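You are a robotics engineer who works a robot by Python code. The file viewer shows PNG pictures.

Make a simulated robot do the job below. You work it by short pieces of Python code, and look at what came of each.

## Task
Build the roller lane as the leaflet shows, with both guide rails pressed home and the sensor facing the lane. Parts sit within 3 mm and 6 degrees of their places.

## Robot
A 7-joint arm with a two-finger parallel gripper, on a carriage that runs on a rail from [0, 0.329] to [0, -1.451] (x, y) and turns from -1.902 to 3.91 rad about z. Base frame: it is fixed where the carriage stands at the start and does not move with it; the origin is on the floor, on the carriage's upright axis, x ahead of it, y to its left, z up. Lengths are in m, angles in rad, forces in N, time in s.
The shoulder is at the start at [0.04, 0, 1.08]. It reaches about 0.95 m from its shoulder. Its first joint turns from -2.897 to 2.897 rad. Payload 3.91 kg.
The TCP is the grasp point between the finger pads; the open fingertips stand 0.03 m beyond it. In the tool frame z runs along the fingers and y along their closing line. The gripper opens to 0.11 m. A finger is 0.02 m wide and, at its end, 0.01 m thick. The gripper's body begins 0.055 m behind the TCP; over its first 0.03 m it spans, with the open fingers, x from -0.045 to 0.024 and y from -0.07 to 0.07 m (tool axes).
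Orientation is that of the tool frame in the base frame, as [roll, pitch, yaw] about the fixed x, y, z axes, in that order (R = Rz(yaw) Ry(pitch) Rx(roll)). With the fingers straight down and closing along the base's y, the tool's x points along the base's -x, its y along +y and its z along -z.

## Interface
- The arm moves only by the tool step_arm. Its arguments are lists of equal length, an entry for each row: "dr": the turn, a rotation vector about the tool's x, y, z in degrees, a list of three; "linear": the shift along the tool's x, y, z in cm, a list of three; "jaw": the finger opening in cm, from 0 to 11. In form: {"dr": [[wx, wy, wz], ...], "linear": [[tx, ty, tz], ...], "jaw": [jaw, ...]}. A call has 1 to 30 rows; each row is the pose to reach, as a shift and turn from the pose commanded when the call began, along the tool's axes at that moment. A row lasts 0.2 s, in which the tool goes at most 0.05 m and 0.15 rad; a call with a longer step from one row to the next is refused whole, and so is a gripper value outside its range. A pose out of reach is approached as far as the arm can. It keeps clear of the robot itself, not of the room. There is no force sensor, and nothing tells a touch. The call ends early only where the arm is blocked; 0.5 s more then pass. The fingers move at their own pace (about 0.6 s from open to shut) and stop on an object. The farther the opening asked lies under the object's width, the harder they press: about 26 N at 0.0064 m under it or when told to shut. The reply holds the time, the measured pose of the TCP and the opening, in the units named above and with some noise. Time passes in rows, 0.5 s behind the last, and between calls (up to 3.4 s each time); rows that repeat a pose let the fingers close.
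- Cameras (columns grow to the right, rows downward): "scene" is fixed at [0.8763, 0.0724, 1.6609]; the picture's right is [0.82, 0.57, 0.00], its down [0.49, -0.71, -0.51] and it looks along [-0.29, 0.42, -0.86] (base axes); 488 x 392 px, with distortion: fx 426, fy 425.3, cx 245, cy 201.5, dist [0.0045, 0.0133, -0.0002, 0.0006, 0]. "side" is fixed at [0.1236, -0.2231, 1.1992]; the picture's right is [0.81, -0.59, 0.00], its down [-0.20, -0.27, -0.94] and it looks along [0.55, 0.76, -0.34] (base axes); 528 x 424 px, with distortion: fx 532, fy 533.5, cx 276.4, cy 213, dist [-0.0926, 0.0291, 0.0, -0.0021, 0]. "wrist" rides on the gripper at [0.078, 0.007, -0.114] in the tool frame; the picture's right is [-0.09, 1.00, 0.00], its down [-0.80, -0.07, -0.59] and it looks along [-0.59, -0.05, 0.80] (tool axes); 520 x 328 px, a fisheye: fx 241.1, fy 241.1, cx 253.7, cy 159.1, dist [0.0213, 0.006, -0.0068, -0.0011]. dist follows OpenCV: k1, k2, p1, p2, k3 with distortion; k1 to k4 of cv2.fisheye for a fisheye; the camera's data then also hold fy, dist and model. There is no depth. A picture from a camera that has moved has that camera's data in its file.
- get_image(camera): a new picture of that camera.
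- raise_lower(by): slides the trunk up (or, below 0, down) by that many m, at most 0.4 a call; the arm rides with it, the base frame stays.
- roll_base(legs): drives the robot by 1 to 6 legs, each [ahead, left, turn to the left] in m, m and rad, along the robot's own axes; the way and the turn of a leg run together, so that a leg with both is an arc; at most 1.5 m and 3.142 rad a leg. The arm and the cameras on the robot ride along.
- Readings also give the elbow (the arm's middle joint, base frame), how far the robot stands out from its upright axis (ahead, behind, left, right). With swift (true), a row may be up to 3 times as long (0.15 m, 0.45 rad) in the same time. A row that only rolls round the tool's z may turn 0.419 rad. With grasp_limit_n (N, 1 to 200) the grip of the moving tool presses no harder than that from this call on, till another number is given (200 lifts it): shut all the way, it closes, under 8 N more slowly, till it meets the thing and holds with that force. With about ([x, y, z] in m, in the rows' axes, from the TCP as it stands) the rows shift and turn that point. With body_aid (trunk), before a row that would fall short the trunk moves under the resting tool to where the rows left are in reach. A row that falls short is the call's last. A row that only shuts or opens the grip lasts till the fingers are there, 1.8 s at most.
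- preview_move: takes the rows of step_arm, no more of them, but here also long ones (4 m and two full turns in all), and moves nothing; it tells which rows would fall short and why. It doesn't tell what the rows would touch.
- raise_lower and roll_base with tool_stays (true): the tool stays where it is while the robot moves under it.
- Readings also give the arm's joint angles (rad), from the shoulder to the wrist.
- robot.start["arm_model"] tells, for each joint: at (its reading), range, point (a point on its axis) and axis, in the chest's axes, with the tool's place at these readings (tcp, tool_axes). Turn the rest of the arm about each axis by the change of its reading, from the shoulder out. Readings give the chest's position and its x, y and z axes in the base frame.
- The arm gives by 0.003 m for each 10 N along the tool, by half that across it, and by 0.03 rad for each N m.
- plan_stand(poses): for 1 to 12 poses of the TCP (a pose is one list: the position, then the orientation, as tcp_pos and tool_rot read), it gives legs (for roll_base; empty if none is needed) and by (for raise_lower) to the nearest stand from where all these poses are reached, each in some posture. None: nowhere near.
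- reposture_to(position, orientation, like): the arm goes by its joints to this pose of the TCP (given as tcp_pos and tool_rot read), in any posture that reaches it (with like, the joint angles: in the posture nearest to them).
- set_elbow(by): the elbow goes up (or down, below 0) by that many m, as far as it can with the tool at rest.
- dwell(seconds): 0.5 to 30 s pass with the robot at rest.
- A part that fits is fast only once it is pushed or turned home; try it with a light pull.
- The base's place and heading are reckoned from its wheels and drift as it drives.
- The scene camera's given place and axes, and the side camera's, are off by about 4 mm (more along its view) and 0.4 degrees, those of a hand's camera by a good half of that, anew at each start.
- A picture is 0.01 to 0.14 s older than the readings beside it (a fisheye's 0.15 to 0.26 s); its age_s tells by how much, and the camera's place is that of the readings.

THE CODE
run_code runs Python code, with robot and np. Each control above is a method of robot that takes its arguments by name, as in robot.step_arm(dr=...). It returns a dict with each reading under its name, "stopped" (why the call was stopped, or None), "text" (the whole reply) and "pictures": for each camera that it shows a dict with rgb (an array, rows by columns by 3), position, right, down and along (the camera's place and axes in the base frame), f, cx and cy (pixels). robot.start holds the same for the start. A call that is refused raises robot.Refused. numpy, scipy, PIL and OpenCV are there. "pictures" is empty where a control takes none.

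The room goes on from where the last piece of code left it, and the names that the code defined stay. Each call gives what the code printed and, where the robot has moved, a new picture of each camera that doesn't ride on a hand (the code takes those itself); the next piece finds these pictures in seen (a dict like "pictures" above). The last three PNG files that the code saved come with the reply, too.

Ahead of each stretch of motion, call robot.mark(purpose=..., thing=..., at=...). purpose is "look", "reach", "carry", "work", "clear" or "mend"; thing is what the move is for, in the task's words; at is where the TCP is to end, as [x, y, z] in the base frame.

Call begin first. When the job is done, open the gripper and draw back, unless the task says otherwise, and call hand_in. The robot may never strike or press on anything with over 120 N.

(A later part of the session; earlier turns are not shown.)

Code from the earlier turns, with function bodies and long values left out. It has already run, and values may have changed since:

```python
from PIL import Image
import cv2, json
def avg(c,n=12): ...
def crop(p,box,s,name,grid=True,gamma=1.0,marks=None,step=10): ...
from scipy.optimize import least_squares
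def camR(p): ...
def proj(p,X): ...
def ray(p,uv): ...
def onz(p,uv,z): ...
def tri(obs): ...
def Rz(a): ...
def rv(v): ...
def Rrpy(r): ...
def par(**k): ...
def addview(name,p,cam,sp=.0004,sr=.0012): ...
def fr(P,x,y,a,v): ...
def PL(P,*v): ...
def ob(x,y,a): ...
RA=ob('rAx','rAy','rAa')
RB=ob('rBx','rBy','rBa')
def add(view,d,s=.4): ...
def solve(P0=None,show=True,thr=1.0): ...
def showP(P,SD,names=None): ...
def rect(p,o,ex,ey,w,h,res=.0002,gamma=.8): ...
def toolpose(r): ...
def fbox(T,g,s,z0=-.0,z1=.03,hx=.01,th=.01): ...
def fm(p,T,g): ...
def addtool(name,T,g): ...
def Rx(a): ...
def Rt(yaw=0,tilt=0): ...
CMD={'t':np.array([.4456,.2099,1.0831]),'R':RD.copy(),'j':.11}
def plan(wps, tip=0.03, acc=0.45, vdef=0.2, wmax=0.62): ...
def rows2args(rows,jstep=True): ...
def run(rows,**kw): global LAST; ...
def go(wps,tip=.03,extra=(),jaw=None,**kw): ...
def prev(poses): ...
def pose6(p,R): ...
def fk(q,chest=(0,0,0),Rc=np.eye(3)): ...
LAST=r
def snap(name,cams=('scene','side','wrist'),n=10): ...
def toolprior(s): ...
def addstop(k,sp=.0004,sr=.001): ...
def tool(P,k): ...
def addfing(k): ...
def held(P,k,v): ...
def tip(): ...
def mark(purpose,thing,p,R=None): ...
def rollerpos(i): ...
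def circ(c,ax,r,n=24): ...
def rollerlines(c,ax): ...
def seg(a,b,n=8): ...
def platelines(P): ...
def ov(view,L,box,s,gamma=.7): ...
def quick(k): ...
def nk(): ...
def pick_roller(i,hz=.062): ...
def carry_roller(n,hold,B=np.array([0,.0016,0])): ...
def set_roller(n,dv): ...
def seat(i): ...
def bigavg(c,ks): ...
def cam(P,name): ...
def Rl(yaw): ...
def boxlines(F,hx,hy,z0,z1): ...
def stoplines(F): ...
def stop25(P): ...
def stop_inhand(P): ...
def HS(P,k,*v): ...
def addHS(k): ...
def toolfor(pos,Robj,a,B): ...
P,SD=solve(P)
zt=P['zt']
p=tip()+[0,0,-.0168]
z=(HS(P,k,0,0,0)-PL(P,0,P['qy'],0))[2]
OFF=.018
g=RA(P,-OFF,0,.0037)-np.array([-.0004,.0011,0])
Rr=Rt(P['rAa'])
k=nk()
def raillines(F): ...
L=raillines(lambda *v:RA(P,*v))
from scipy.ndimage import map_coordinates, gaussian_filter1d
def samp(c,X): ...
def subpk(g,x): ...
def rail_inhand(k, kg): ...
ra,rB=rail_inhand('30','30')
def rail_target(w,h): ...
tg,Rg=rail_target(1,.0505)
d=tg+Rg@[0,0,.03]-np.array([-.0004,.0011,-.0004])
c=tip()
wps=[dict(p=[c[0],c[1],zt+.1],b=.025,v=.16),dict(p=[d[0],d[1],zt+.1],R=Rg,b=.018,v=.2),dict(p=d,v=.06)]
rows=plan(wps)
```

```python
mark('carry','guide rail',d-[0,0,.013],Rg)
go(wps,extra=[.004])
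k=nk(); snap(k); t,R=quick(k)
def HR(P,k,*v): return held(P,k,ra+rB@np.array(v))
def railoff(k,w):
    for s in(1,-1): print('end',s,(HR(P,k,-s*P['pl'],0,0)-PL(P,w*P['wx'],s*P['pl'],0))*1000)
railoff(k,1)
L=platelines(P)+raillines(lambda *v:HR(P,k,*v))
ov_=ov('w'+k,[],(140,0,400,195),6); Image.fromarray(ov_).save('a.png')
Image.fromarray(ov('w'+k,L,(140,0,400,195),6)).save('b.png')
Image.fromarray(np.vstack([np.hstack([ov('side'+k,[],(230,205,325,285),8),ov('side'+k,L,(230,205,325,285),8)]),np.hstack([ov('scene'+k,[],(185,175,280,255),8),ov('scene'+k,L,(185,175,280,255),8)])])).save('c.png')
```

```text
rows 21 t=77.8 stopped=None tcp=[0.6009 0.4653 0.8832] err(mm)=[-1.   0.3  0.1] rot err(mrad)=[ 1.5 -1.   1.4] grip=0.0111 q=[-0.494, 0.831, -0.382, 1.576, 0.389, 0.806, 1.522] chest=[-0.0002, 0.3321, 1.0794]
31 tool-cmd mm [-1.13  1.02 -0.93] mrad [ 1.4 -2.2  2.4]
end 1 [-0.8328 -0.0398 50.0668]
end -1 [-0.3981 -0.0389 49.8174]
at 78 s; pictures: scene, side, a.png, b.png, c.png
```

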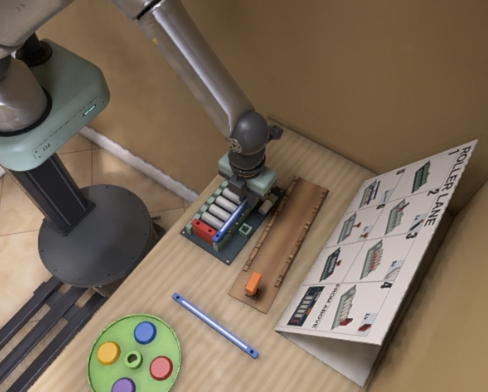

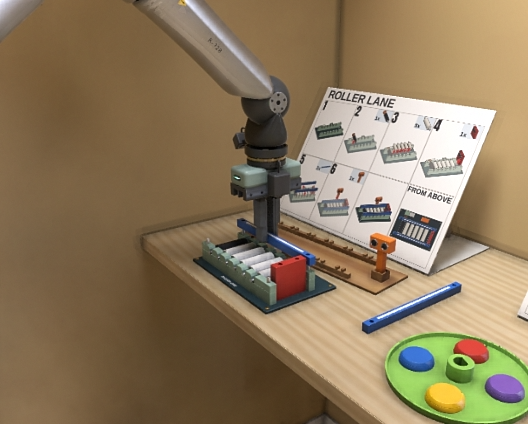

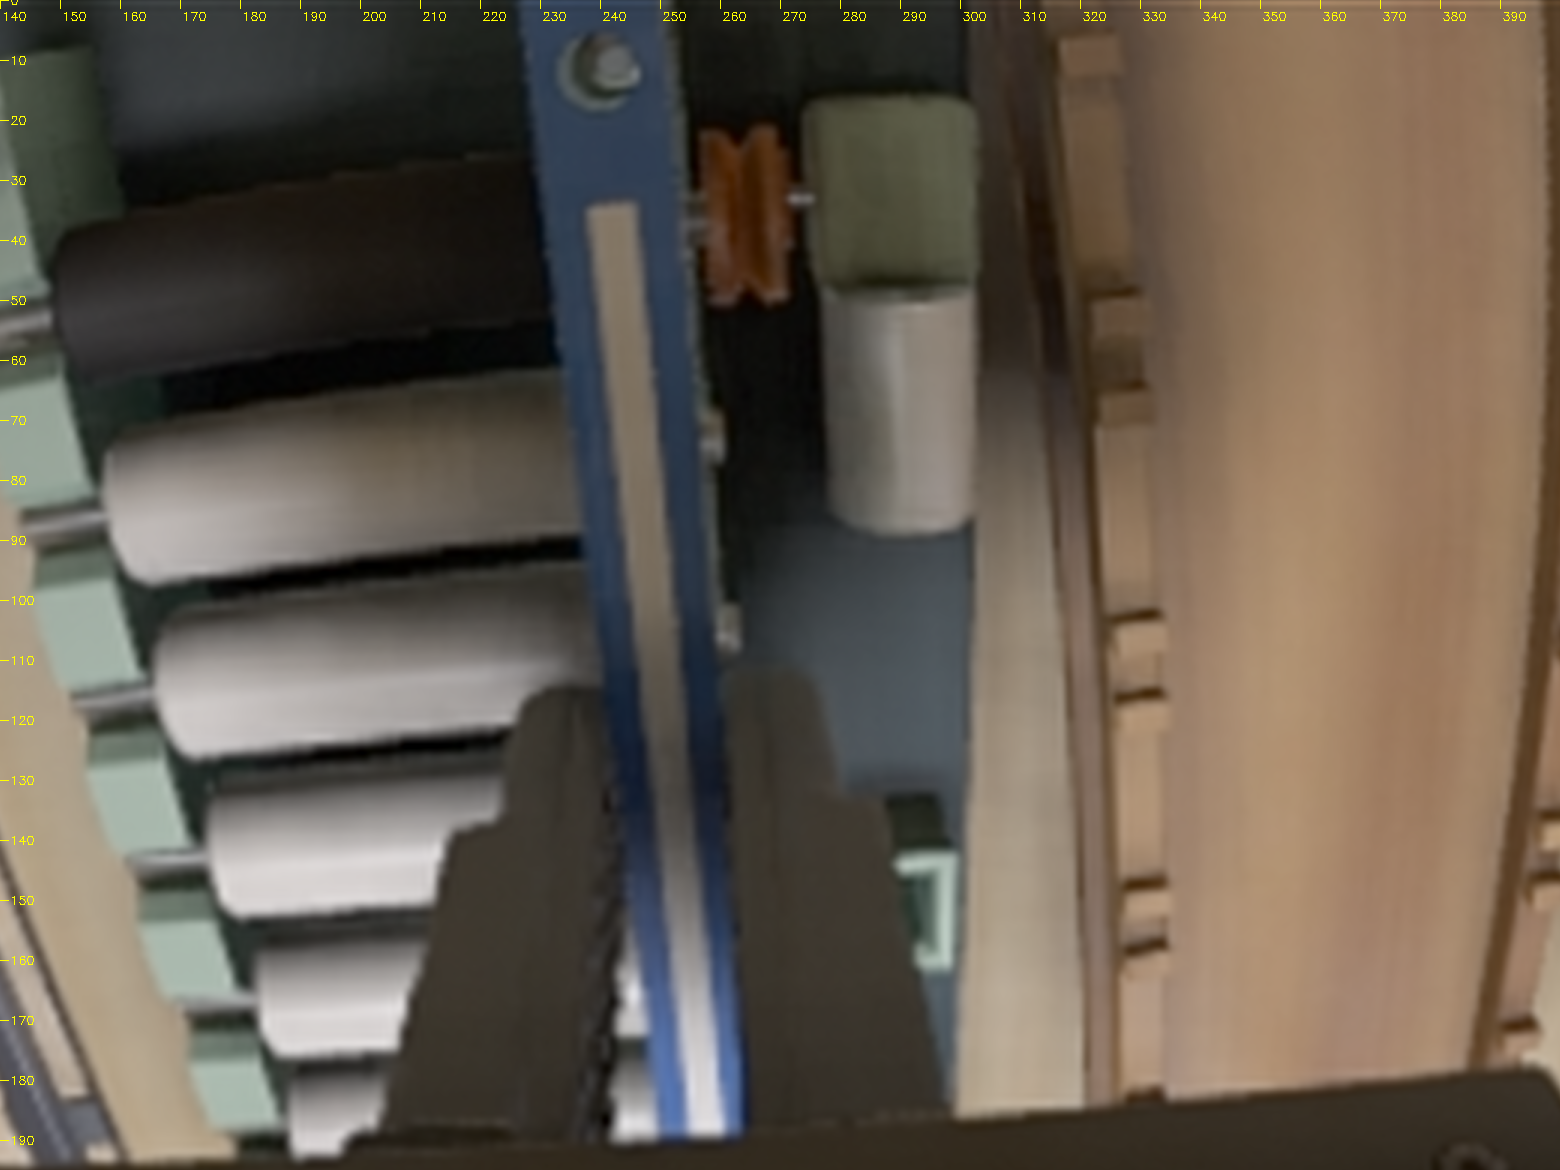

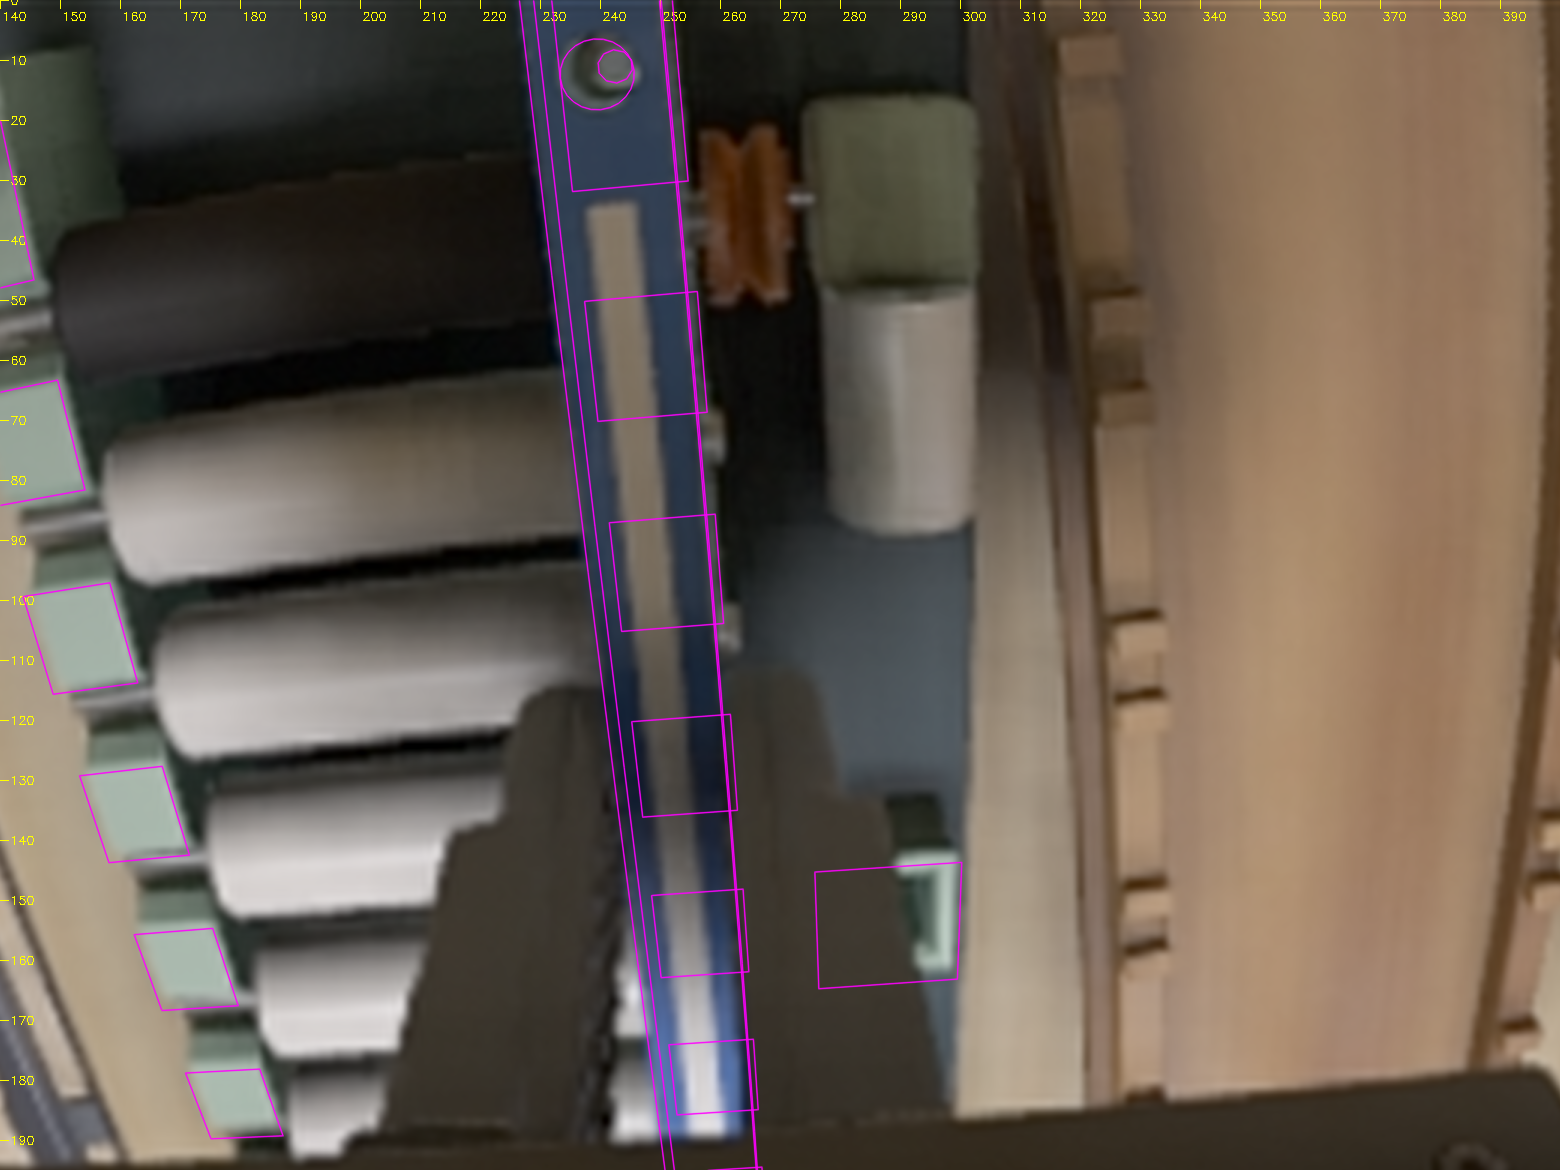

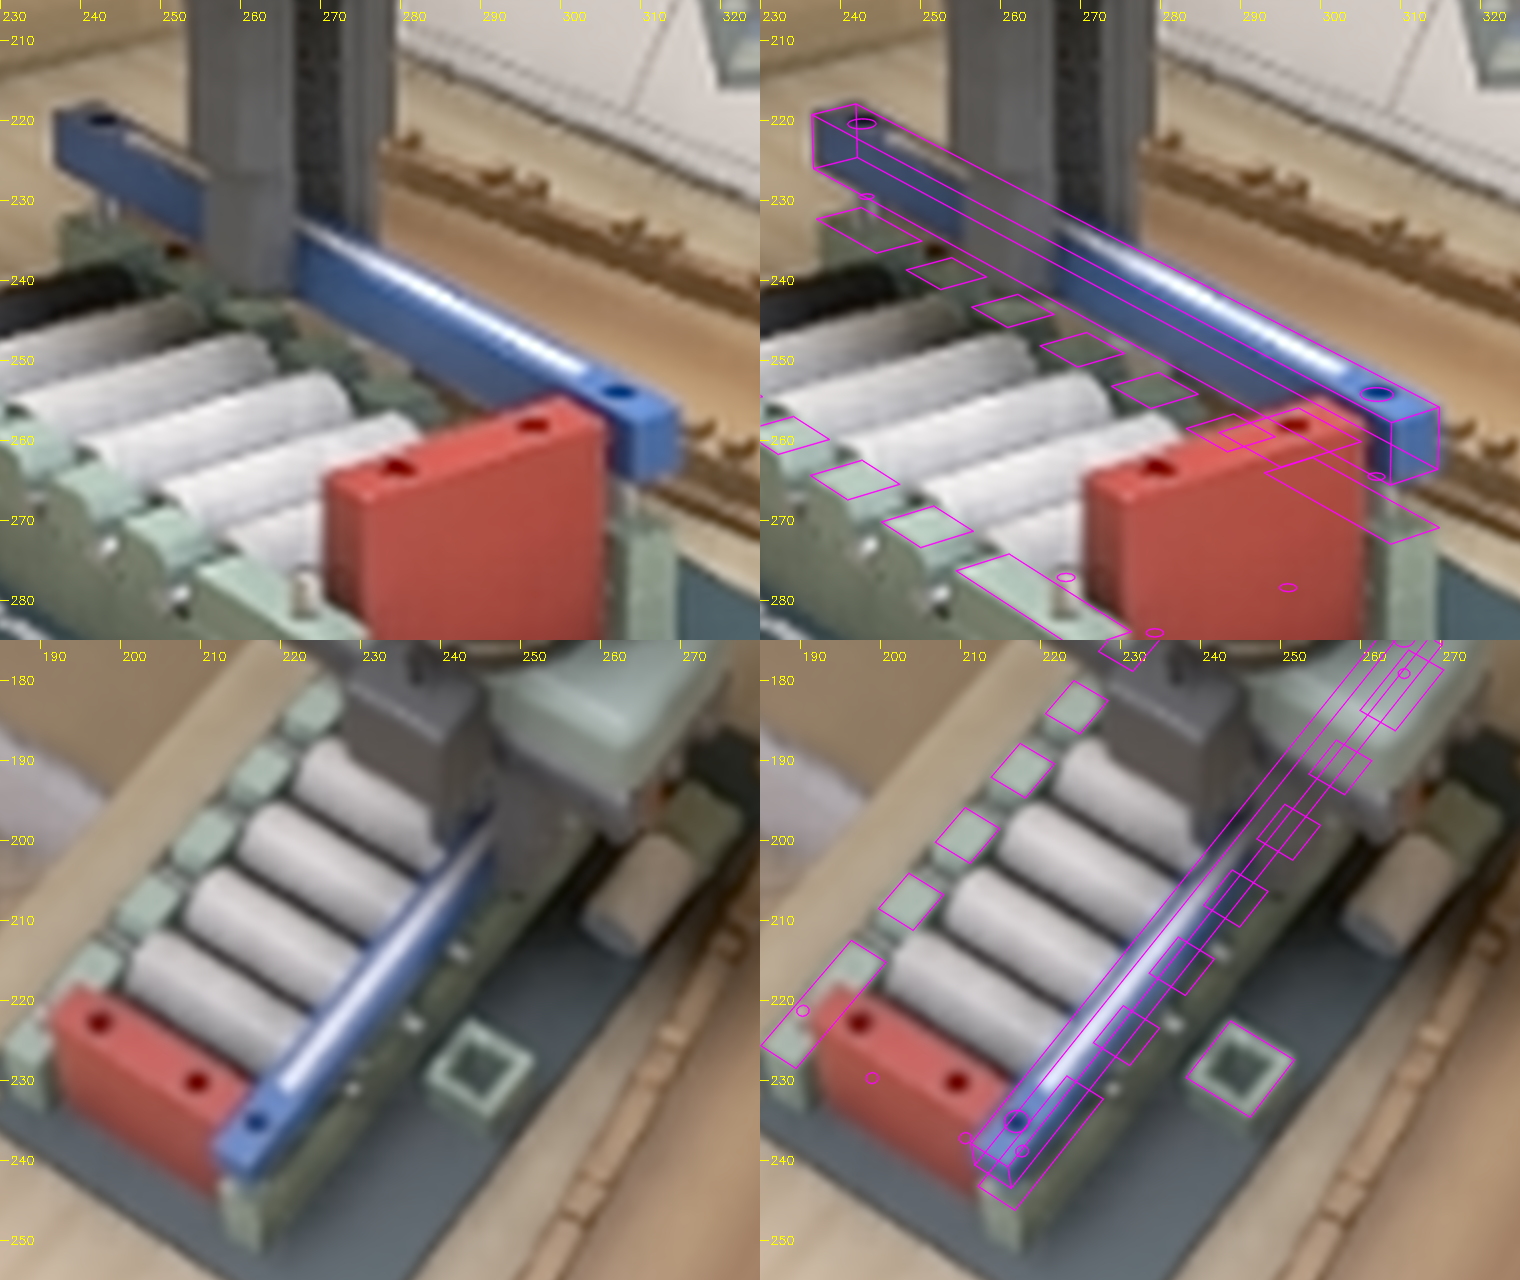

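```python
c=tip(); R2=Rz(-.003)@CMD['R']
go([dict(p=c+[.0005,0,-.003],R=R2,v=.03,b=.001),dict(p=c+[.0005,0,-.0147],v=.022)],extra=[.004])
k=nk(); snap(k); t,R=quick(k); railoff(k,1)
L=platelines(P)+raillines(lambda *v:HR(P,k,*v))
Image.fromarray(np.hstack([ov('w'+k,[],(190,0,310,195),6),ov('w'+k,L,(190,0,310,195),6)])).save('a.png')
Image.fromarray(np.hstack([ov('side'+k,[],(230,205,325,285),8),ov('side'+k,L,(230,205,325,285),8)])).save('b.png')
```

```text
rows 5 t=78.8 stopped=None tcp=[0.6007 0.4652 0.8704] err(mm)=[-1.7  0.2  2. ] rot err(mrad)=[-0.5 -0.   6.4] grip=0.0111 q=[-0.49, 0.855, -0.375, 1.571, 0.396, 0.789, 1.52] chest=[-0.0006, 0.3321, 1.0795]
32 tool-cmd mm [-1.23  0.7   1.18] mrad [-1.7 -2.2  4.9]
end 1 [-0.3967 -0.4525 37.2463]
end -1 [-0.0503 -0.4517 37.5659]
at 79 s; pictures: scene, side, a.png, b.png
```

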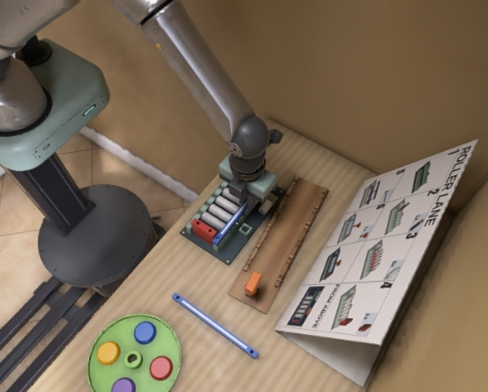

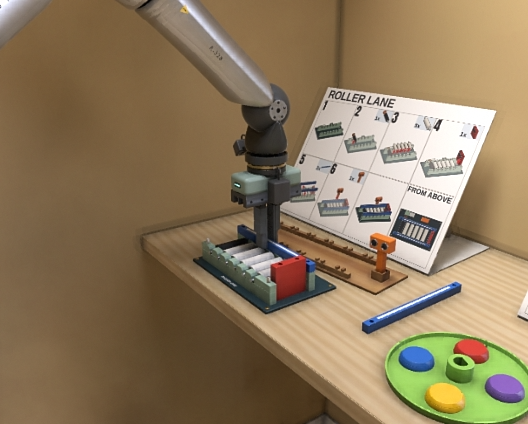

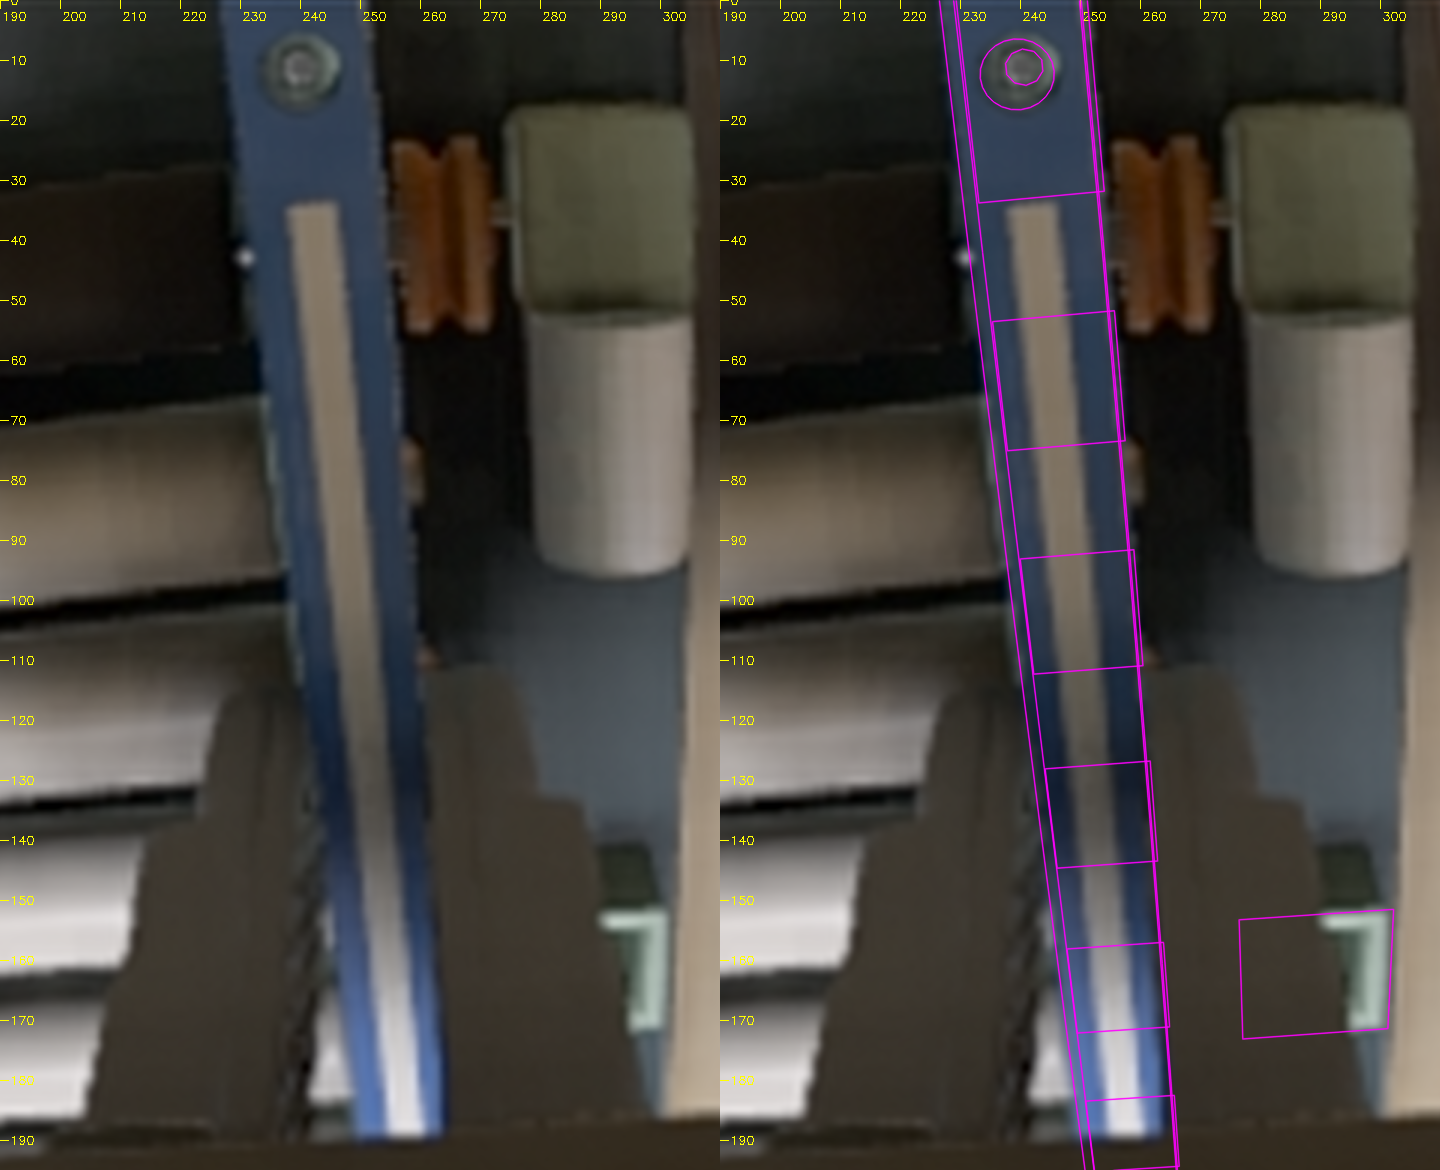

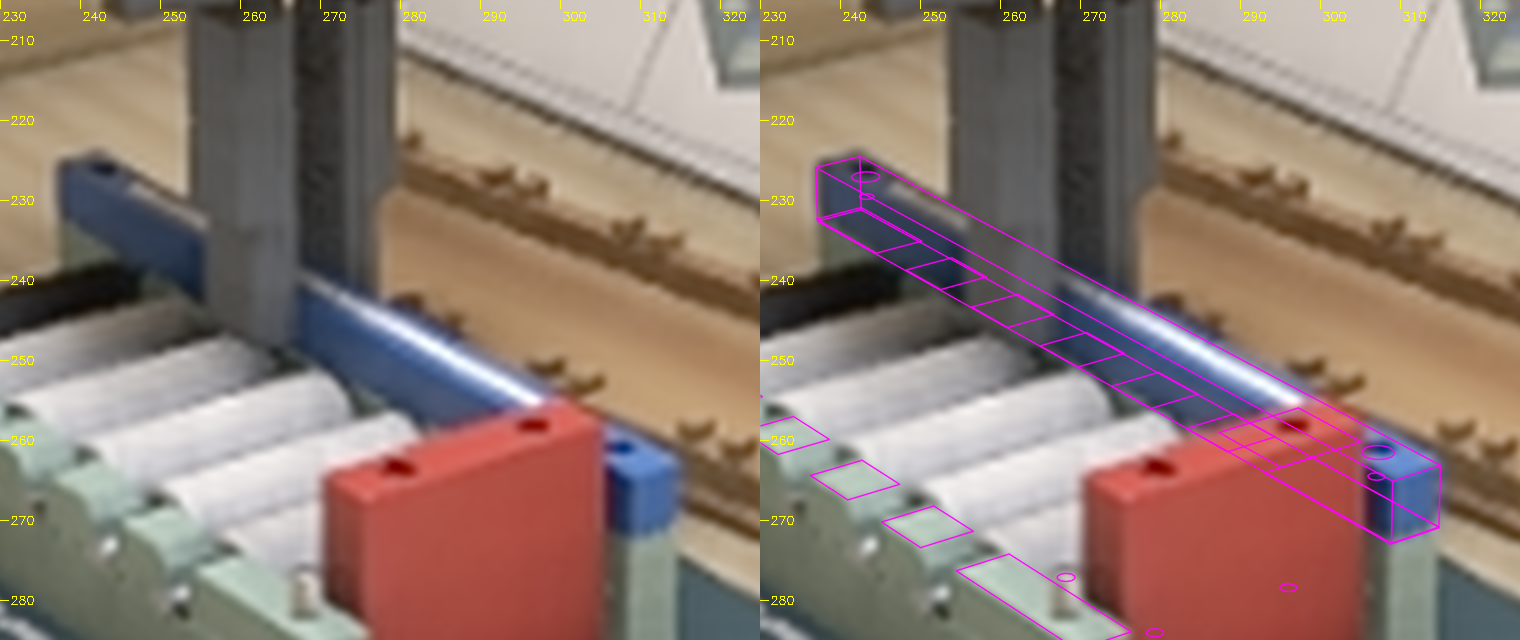

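```python
c=tip(); p=c+[0,0,-.0058]
mark('work','guide rail',p)
go([dict(p=p,v=.015)],extra=[.004])
k=nk(); snap(k); t,R=quick(k); railoff(k,1)
Image.fromarray(np.hstack([ov('w32',[],(190,0,310,195),6),ov('w'+k,[],(190,0,310,195),6)])).save('a.png')
seatF=lambda w:(lambda *v:PL(P,w*P['wx']+v[1],-v[0],P['hw']+v[2]))
L=raillines(seatF(1))
Image.fromarray(np.vstack([np.hstack([ov('side'+kk,LL,bx,18) for kk in('32',k) for bx in[(232,218,254,242),(299,254,321,278)]]) for LL in([],L)])).save('b.png')
```

```text
rows 4 t=79.7 stopped=None tcp=[0.6007 0.4652 0.8704] err(mm)=[-1.7  0.2  7.8] rot err(mrad)=[1.5 0.  6.4] grip=0.0111 q=[-0.489, 0.857, -0.375, 1.569, 0.396, 0.789, 1.52] chest=[-0.0008, 0.3308, 1.0807]
33 tool-cmd mm [-1.17  0.42  7.13] mrad [-0.8 -2.6  4.9]
end 1 [-0.3232 -0.7015 37.4685]
end -1 [ 0.0282 -0.7009 37.6085]
at 80 s; pictures: scene, side, a.png, b.png
```

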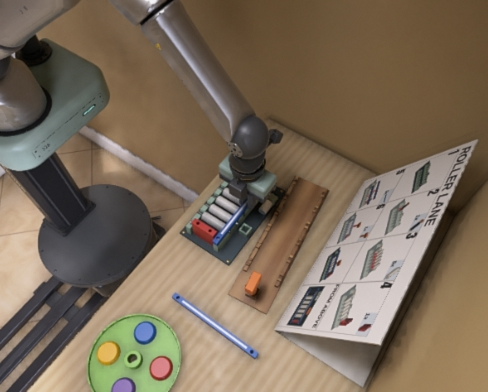

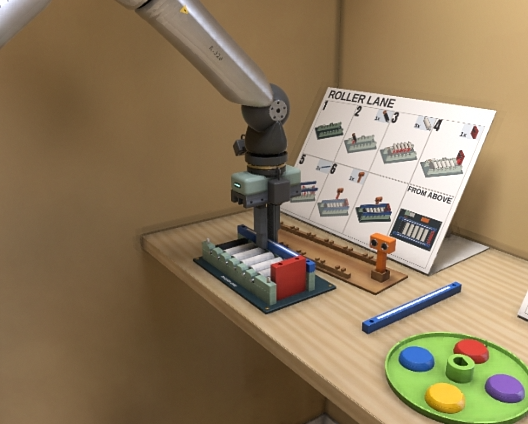

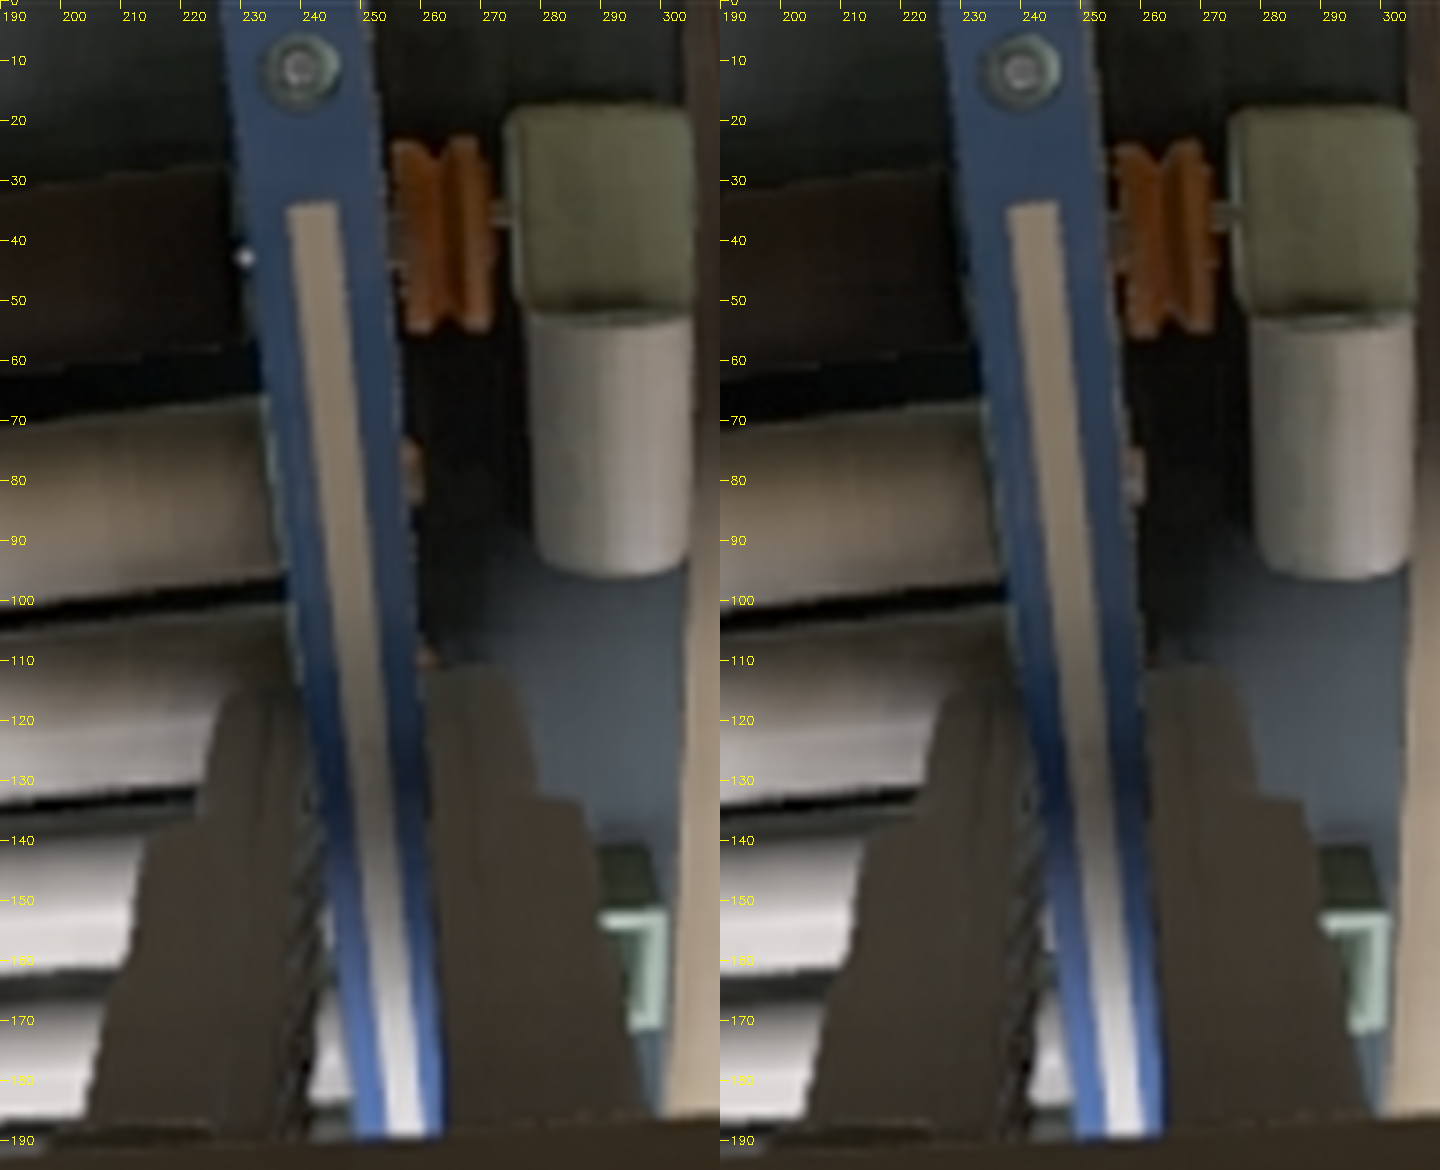

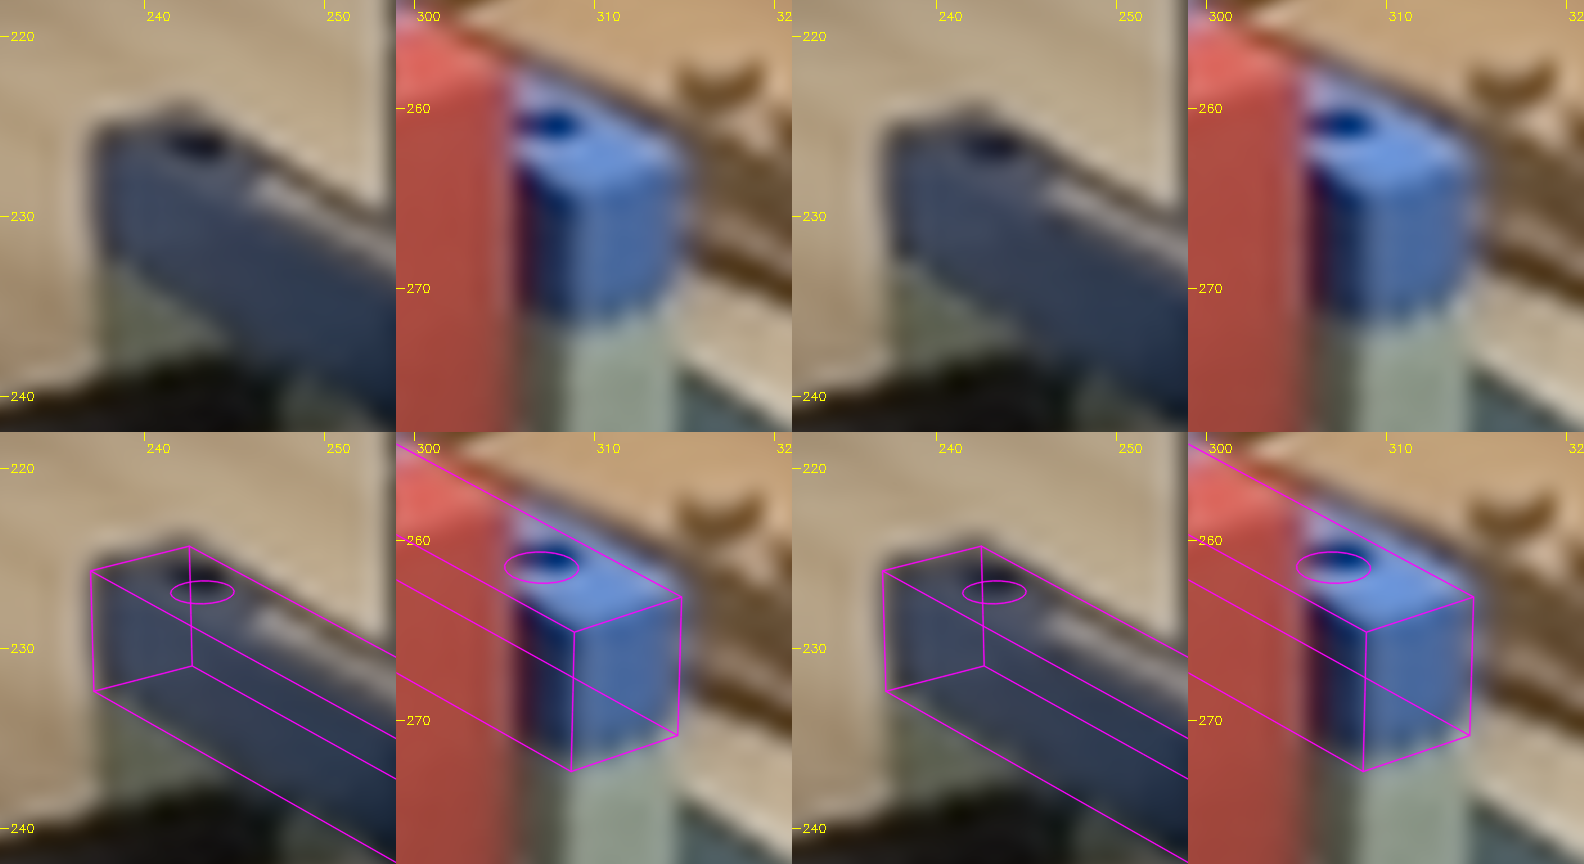

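```python
import matplotlib
matplotlib.use('Agg'); import matplotlib.pyplot as plt
def vprof(view,xs,ys,h0=.025,h1=.07):
    c=cam(P,view); hs=np.arange(h0,h1,.0001)
    X=np.array([[PL(P,x,y,h) for h in hs] for x,y in zip(xs,ys)])
    return hs*1000,samp(c,X).mean(0)
fig,ax=plt.subplots(3,1,figsize=(15,12))
for v in('side29','side31','side32','side33'):
    h,pr=vprof(v,P['wx']+np.linspace(-.003,.004,6),[-P['wl']]*6); Y=pr@[.299,.587,.114]
    ax[0].plot(h,Y,label=v); ax[1].plot(h,pr[:,2]-pr[:,1],label=v)
    h,pr=vprof(v,[P['wx']-P['ww']]*8,np.linspace(.085,.1,8)); ax[2].plot(h,pr@[.299,.587,.114],label=v)
for a_ in ax: a_.legend(); a_.grid(); a_.set_xticks(range(25,70,2))
plt.tight_layout(); plt.savefig('a.png',dpi=90)
```

```text
Traceback (most recent call last):
  File "code51", line 2, in <module>
    import matplotlib
ModuleNotFoundError: No module named 'matplotlib'
at 80 s; pictures: none, as the robot has not moved
```

```python
def vprof(view,xs,ys,h0=.025,h1=.07):
    c=cam(P,view); hs=np.arange(h0,h1,.0001)
    X=np.array([[PL(P,x,y,h) for h in hs] for x,y in zip(xs,ys)])
    return hs*1000,samp(c,X).mean(0)
def plot(series,W=1500,H=380):
    im=np.full((H,W,3),255,np.uint8); x0,x1=series[0][0][0],series[0][0][-1]; lo=min(s[1].min() for s in series); hi=max(s[1].max() for s in series)
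    for x in range(int(np.ceil(x0)),int(x1)+1):
        X=int((x-x0)/(x1-x0)*(W-1)); cv2.line(im,(X,0),(X,H),(220,220,220),1); cv2.putText(im,str(x),(X+1,H-4),0,.4,(0,0,0),1)
    for i,(x,y,n) in enumerate(series):
        col=[(200,0,0),(0,150,0),(0,0,220),(0,0,0),(200,120,0)][i]
        cv2.polylines(im,[np.stack([(x-x0)/(x1-x0)*(W-1),(hi-y)/(hi-lo)*(H-30)+5],1).astype(np.int32)],False,col,1,cv2.LINE_AA); cv2.putText(im,n,(5,15+15*i),0,.5,col,1)
    return im
s0,s1,s2=[],[],[]
for v in('side29','side31','side32','side33'):
    h,pr=vprof(v,P['wx']+np.linspace(-.003,.004,6),[-P['wl']]*6); s0.append((h,pr@[.299,.587,.114],v)); s1.append((h,pr[:,2]-pr[:,1],v))
    h,pr=vprof(v,[P['wx']-P['ww']]*8,np.linspace(.085,.1,8)); s2.append((h,pr@[.299,.587,.114],v))
Image.fromarray(np.vstack([plot(s0),plot(s1),plot(s2)])).save('a.png')
```

```text
at 80 s; pictures: a.png
```

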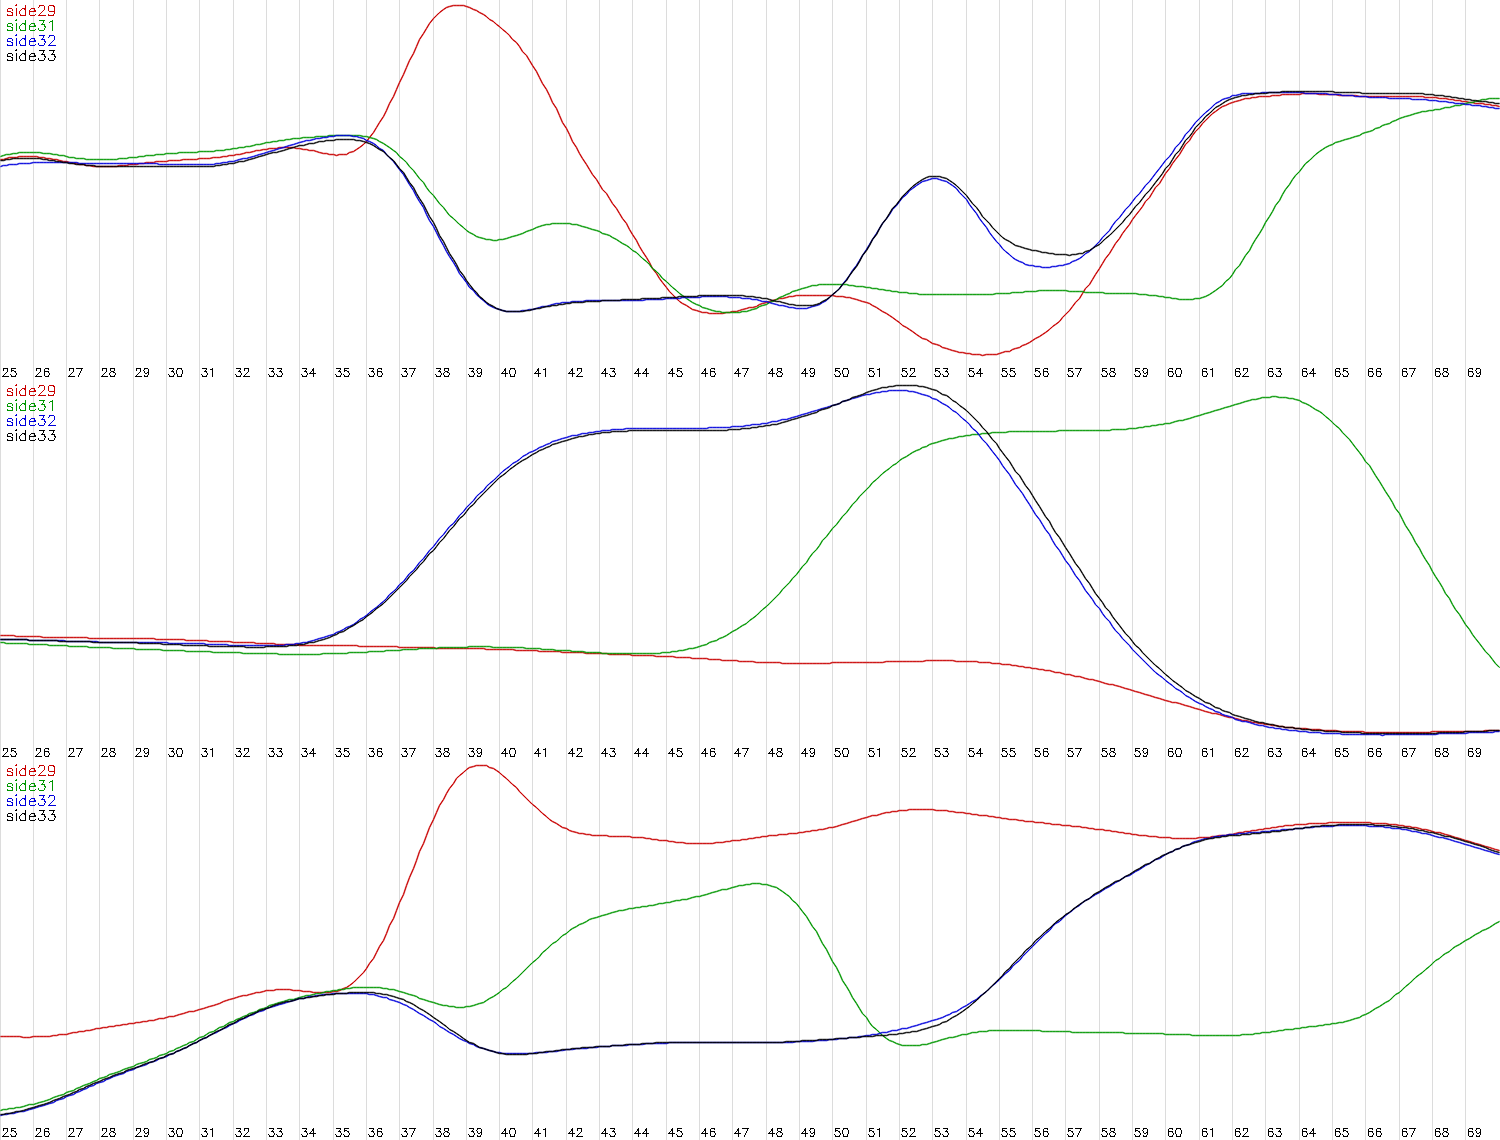

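```python
c=tip(); p=c+[0,0,.0105]
mark('work','guide rail',p)
go([dict(p=p,v=.02)],extra=[.004])
k=nk(); snap(k); t,R=quick(k); railoff(k,1)
def seam(views,w,endx=None):
    s0,s1,s2=[],[],[]
    for v in views:
        h,pr=vprof(v,w*P['wx']+np.linspace(-.003,.004,6),[-P['wl']]*6); s0.append((h,pr@[.299,.587,.114],v)); s1.append((h,pr[:,2]-pr[:,1],v))
        h,pr=vprof(v,[w*P['wx']-P['ww']]*8,np.linspace(.085,.1,8)); s2.append((h,pr@[.299,.587,.114],v))
    Image.fromarray(np.vstack([plot(s0),plot(s1),plot(s2)])).save('a.png')
seam(('side29','side32','side33','side'+k),1)
```

```text
rows 4 t=80.6 stopped=None tcp=[0.6007 0.4651 0.8704] err(mm)=[-1.7  0.1 -2.7] rot err(mrad)=[ 3.5 -2.   4.4] grip=0.0111 q=[-0.489, 0.852, -0.374, 1.574, 0.396, 0.787, 1.518] chest=[0.0003, 0.3316, 1.0805]
34 tool-cmd mm [-1.02  0.69 -3.01] mrad [ 2.4 -2.3  4.2]
end 1 [-0.1378 -0.3322 38.0658]
end -1 [ 0.092  -0.3315 37.6234]
at 81 s; pictures: scene, side, a.png
```

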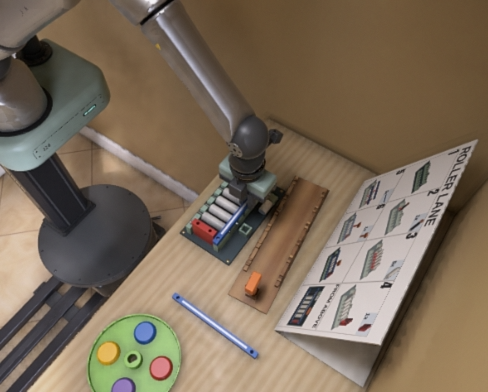

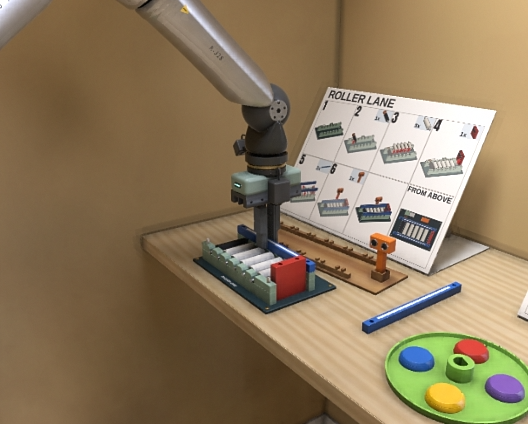

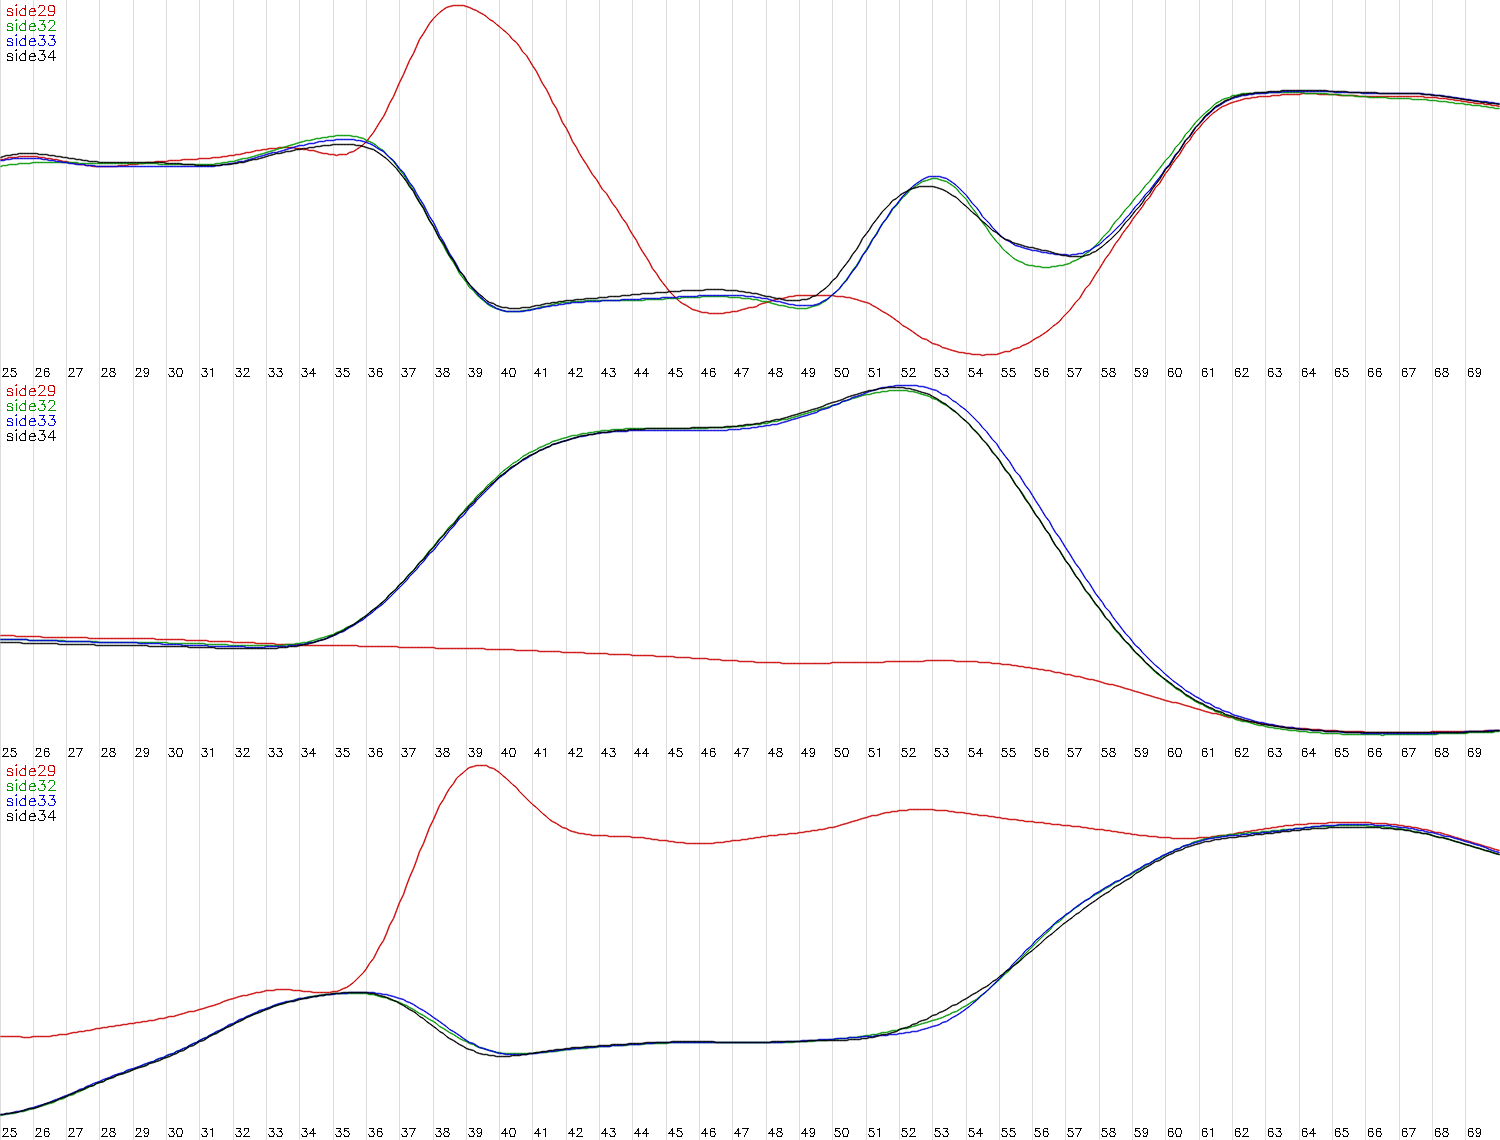

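```python
c=tip(); p2=c+[0,0,.032]
mark('clear','guide rail',p2)
run([(CMD['t']-[0,0,.002],CMD['R'],.024)]+[(a_,b_,.026) for a_,b_,c_ in plan([dict(p=p2,v=.12)])])
k=nk(); snap(k); quick(k)
Image.fromarray(ov('w'+k,[],(140,0,400,195),5)).save('b.png')
g=RB(P,-OFF,0,.0037)-np.array([-.0004,.0011,-.0004]); Rr=Rt(P['rBa']-.002)
mark('reach','guide rail',g,Rr)
c=tip()
go([dict(p=[c[0]+.01,c[1]-.04,zt+.095],R=Rt(-np.pi/2+.2),b=.02),dict(p=[g[0],g[1],zt+.095],R=Rr,j=.028,b=.03),dict(p=g+[0,0,.02],b=.004),dict(p=g,v=.06)],extra=[.004])
k=nk(); snap(k); t,R=quick(k); KG=k
ra,rB=rail_inhand(k,k)
L=raillines(lambda *v:HR(P,k,*v))
Image.fromarray(np.hstack([ov('w'+k,[],(200,0,300,195),5),ov('w'+k,L,(200,0,300,195),5)])).save('a.png')
tg,Rg=rail_target(-1,.0505); d=tg+Rg@[0,0,.03]-np.array([-.0009,.001,-.0004]); print(d-[0,0,zt])
c=tip()
wps=[dict(p=[c[0],c[1],zt+.1],b=.025,v=.16),dict(p=[d[0],d[1],zt+.1],R=Rg,b=.016,v=.2),dict(p=d,v=.06)]
for r_ in plan(wps):
    pts=np.array([r_[0]+r_[1]@(ra+rB@[x,0,0]) for x in np.linspace(-.104,.104,40)])
    ds=np.hypot(pts[:,0]-.7204,pts[:,1]-.3125).min(); de=np.hypot(np.maximum(abs(pts[:,0]-.5644)-.029,0),np.maximum(abs(pts[:,1]-.357)-.009,0)).min()
    print(f'h={1000*(pts[:,2].min()-zt):.0f} sensor {ds*1000:.0f} stop {de*1000:.0f}',end=' | ')
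```

```text
rows 5 t=82.0 stopped=None tcp=[0.6019 0.4663 0.9056] err(mm)=[-0.5  1.3  0.5] rot err(mrad)=[ 3.5 -2.   4.4] grip=0.026 q=[-0.503, 0.796, -0.396, 1.567, 0.374, 0.85, 1.534] chest=[-0.0001, 0.3314, 1.0808]
35 tool-cmd mm [-0.21  1.36  0.64] mrad [ 2.3 -3.2  4.5]
rows 19 t=86.4 stopped=None tcp=[0.6776 0.2123 0.8337] err(mm)=[ 1.5 -0.8  0. ] rot err(mrad)=[0.6 2.  1. ] grip=0.011 q=[0.166, 1.04, -0.035, 1.225, 0.04, 0.878, -0.197] chest=[0.0, 0.3314, 1.0808]
36 tool-cmd mm [ 0.84 -0.45 -0.15] mrad [ 0.8  1.6 -0.5]
strip slope -0.2 mrad, y(0)=-0.06, res 0.07; hole 74.50,0.05 (line -0.07) r=3.71; top z 20.8
[0.5284 0.4649 0.0548]
h=9 sensor 100 stop 134 | h=36 sensor 100 stop 134 | h=68 sensor 100 stop 134 | h=94 sensor 91 stop 115 | h=96 sensor 79 stop 84 | h=96 sensor 69 stop 54 | h=96 sensor 63 stop 24 | h=96 sensor 60 stop 0 | h=96 sensor 62 stop 0 | h=96 sensor 68 stop 0 | h=96 sensor 79 stop 0 | h=96 sensor 95 stop 0 | h=96 sensor 116 stop 0 | h=96 sensor 140 stop 0 | h=96 sensor 166 stop 0 | h=94 sensor 186 stop 0 | h=80 sensor 194 stop 7 | h=68 sensor 194 stop 7 | h=56 sensor 194 stop 7 | h=51 sensor 194 stop 7 |
at 86 s; pictures: scene, side, b.png, a.png
```

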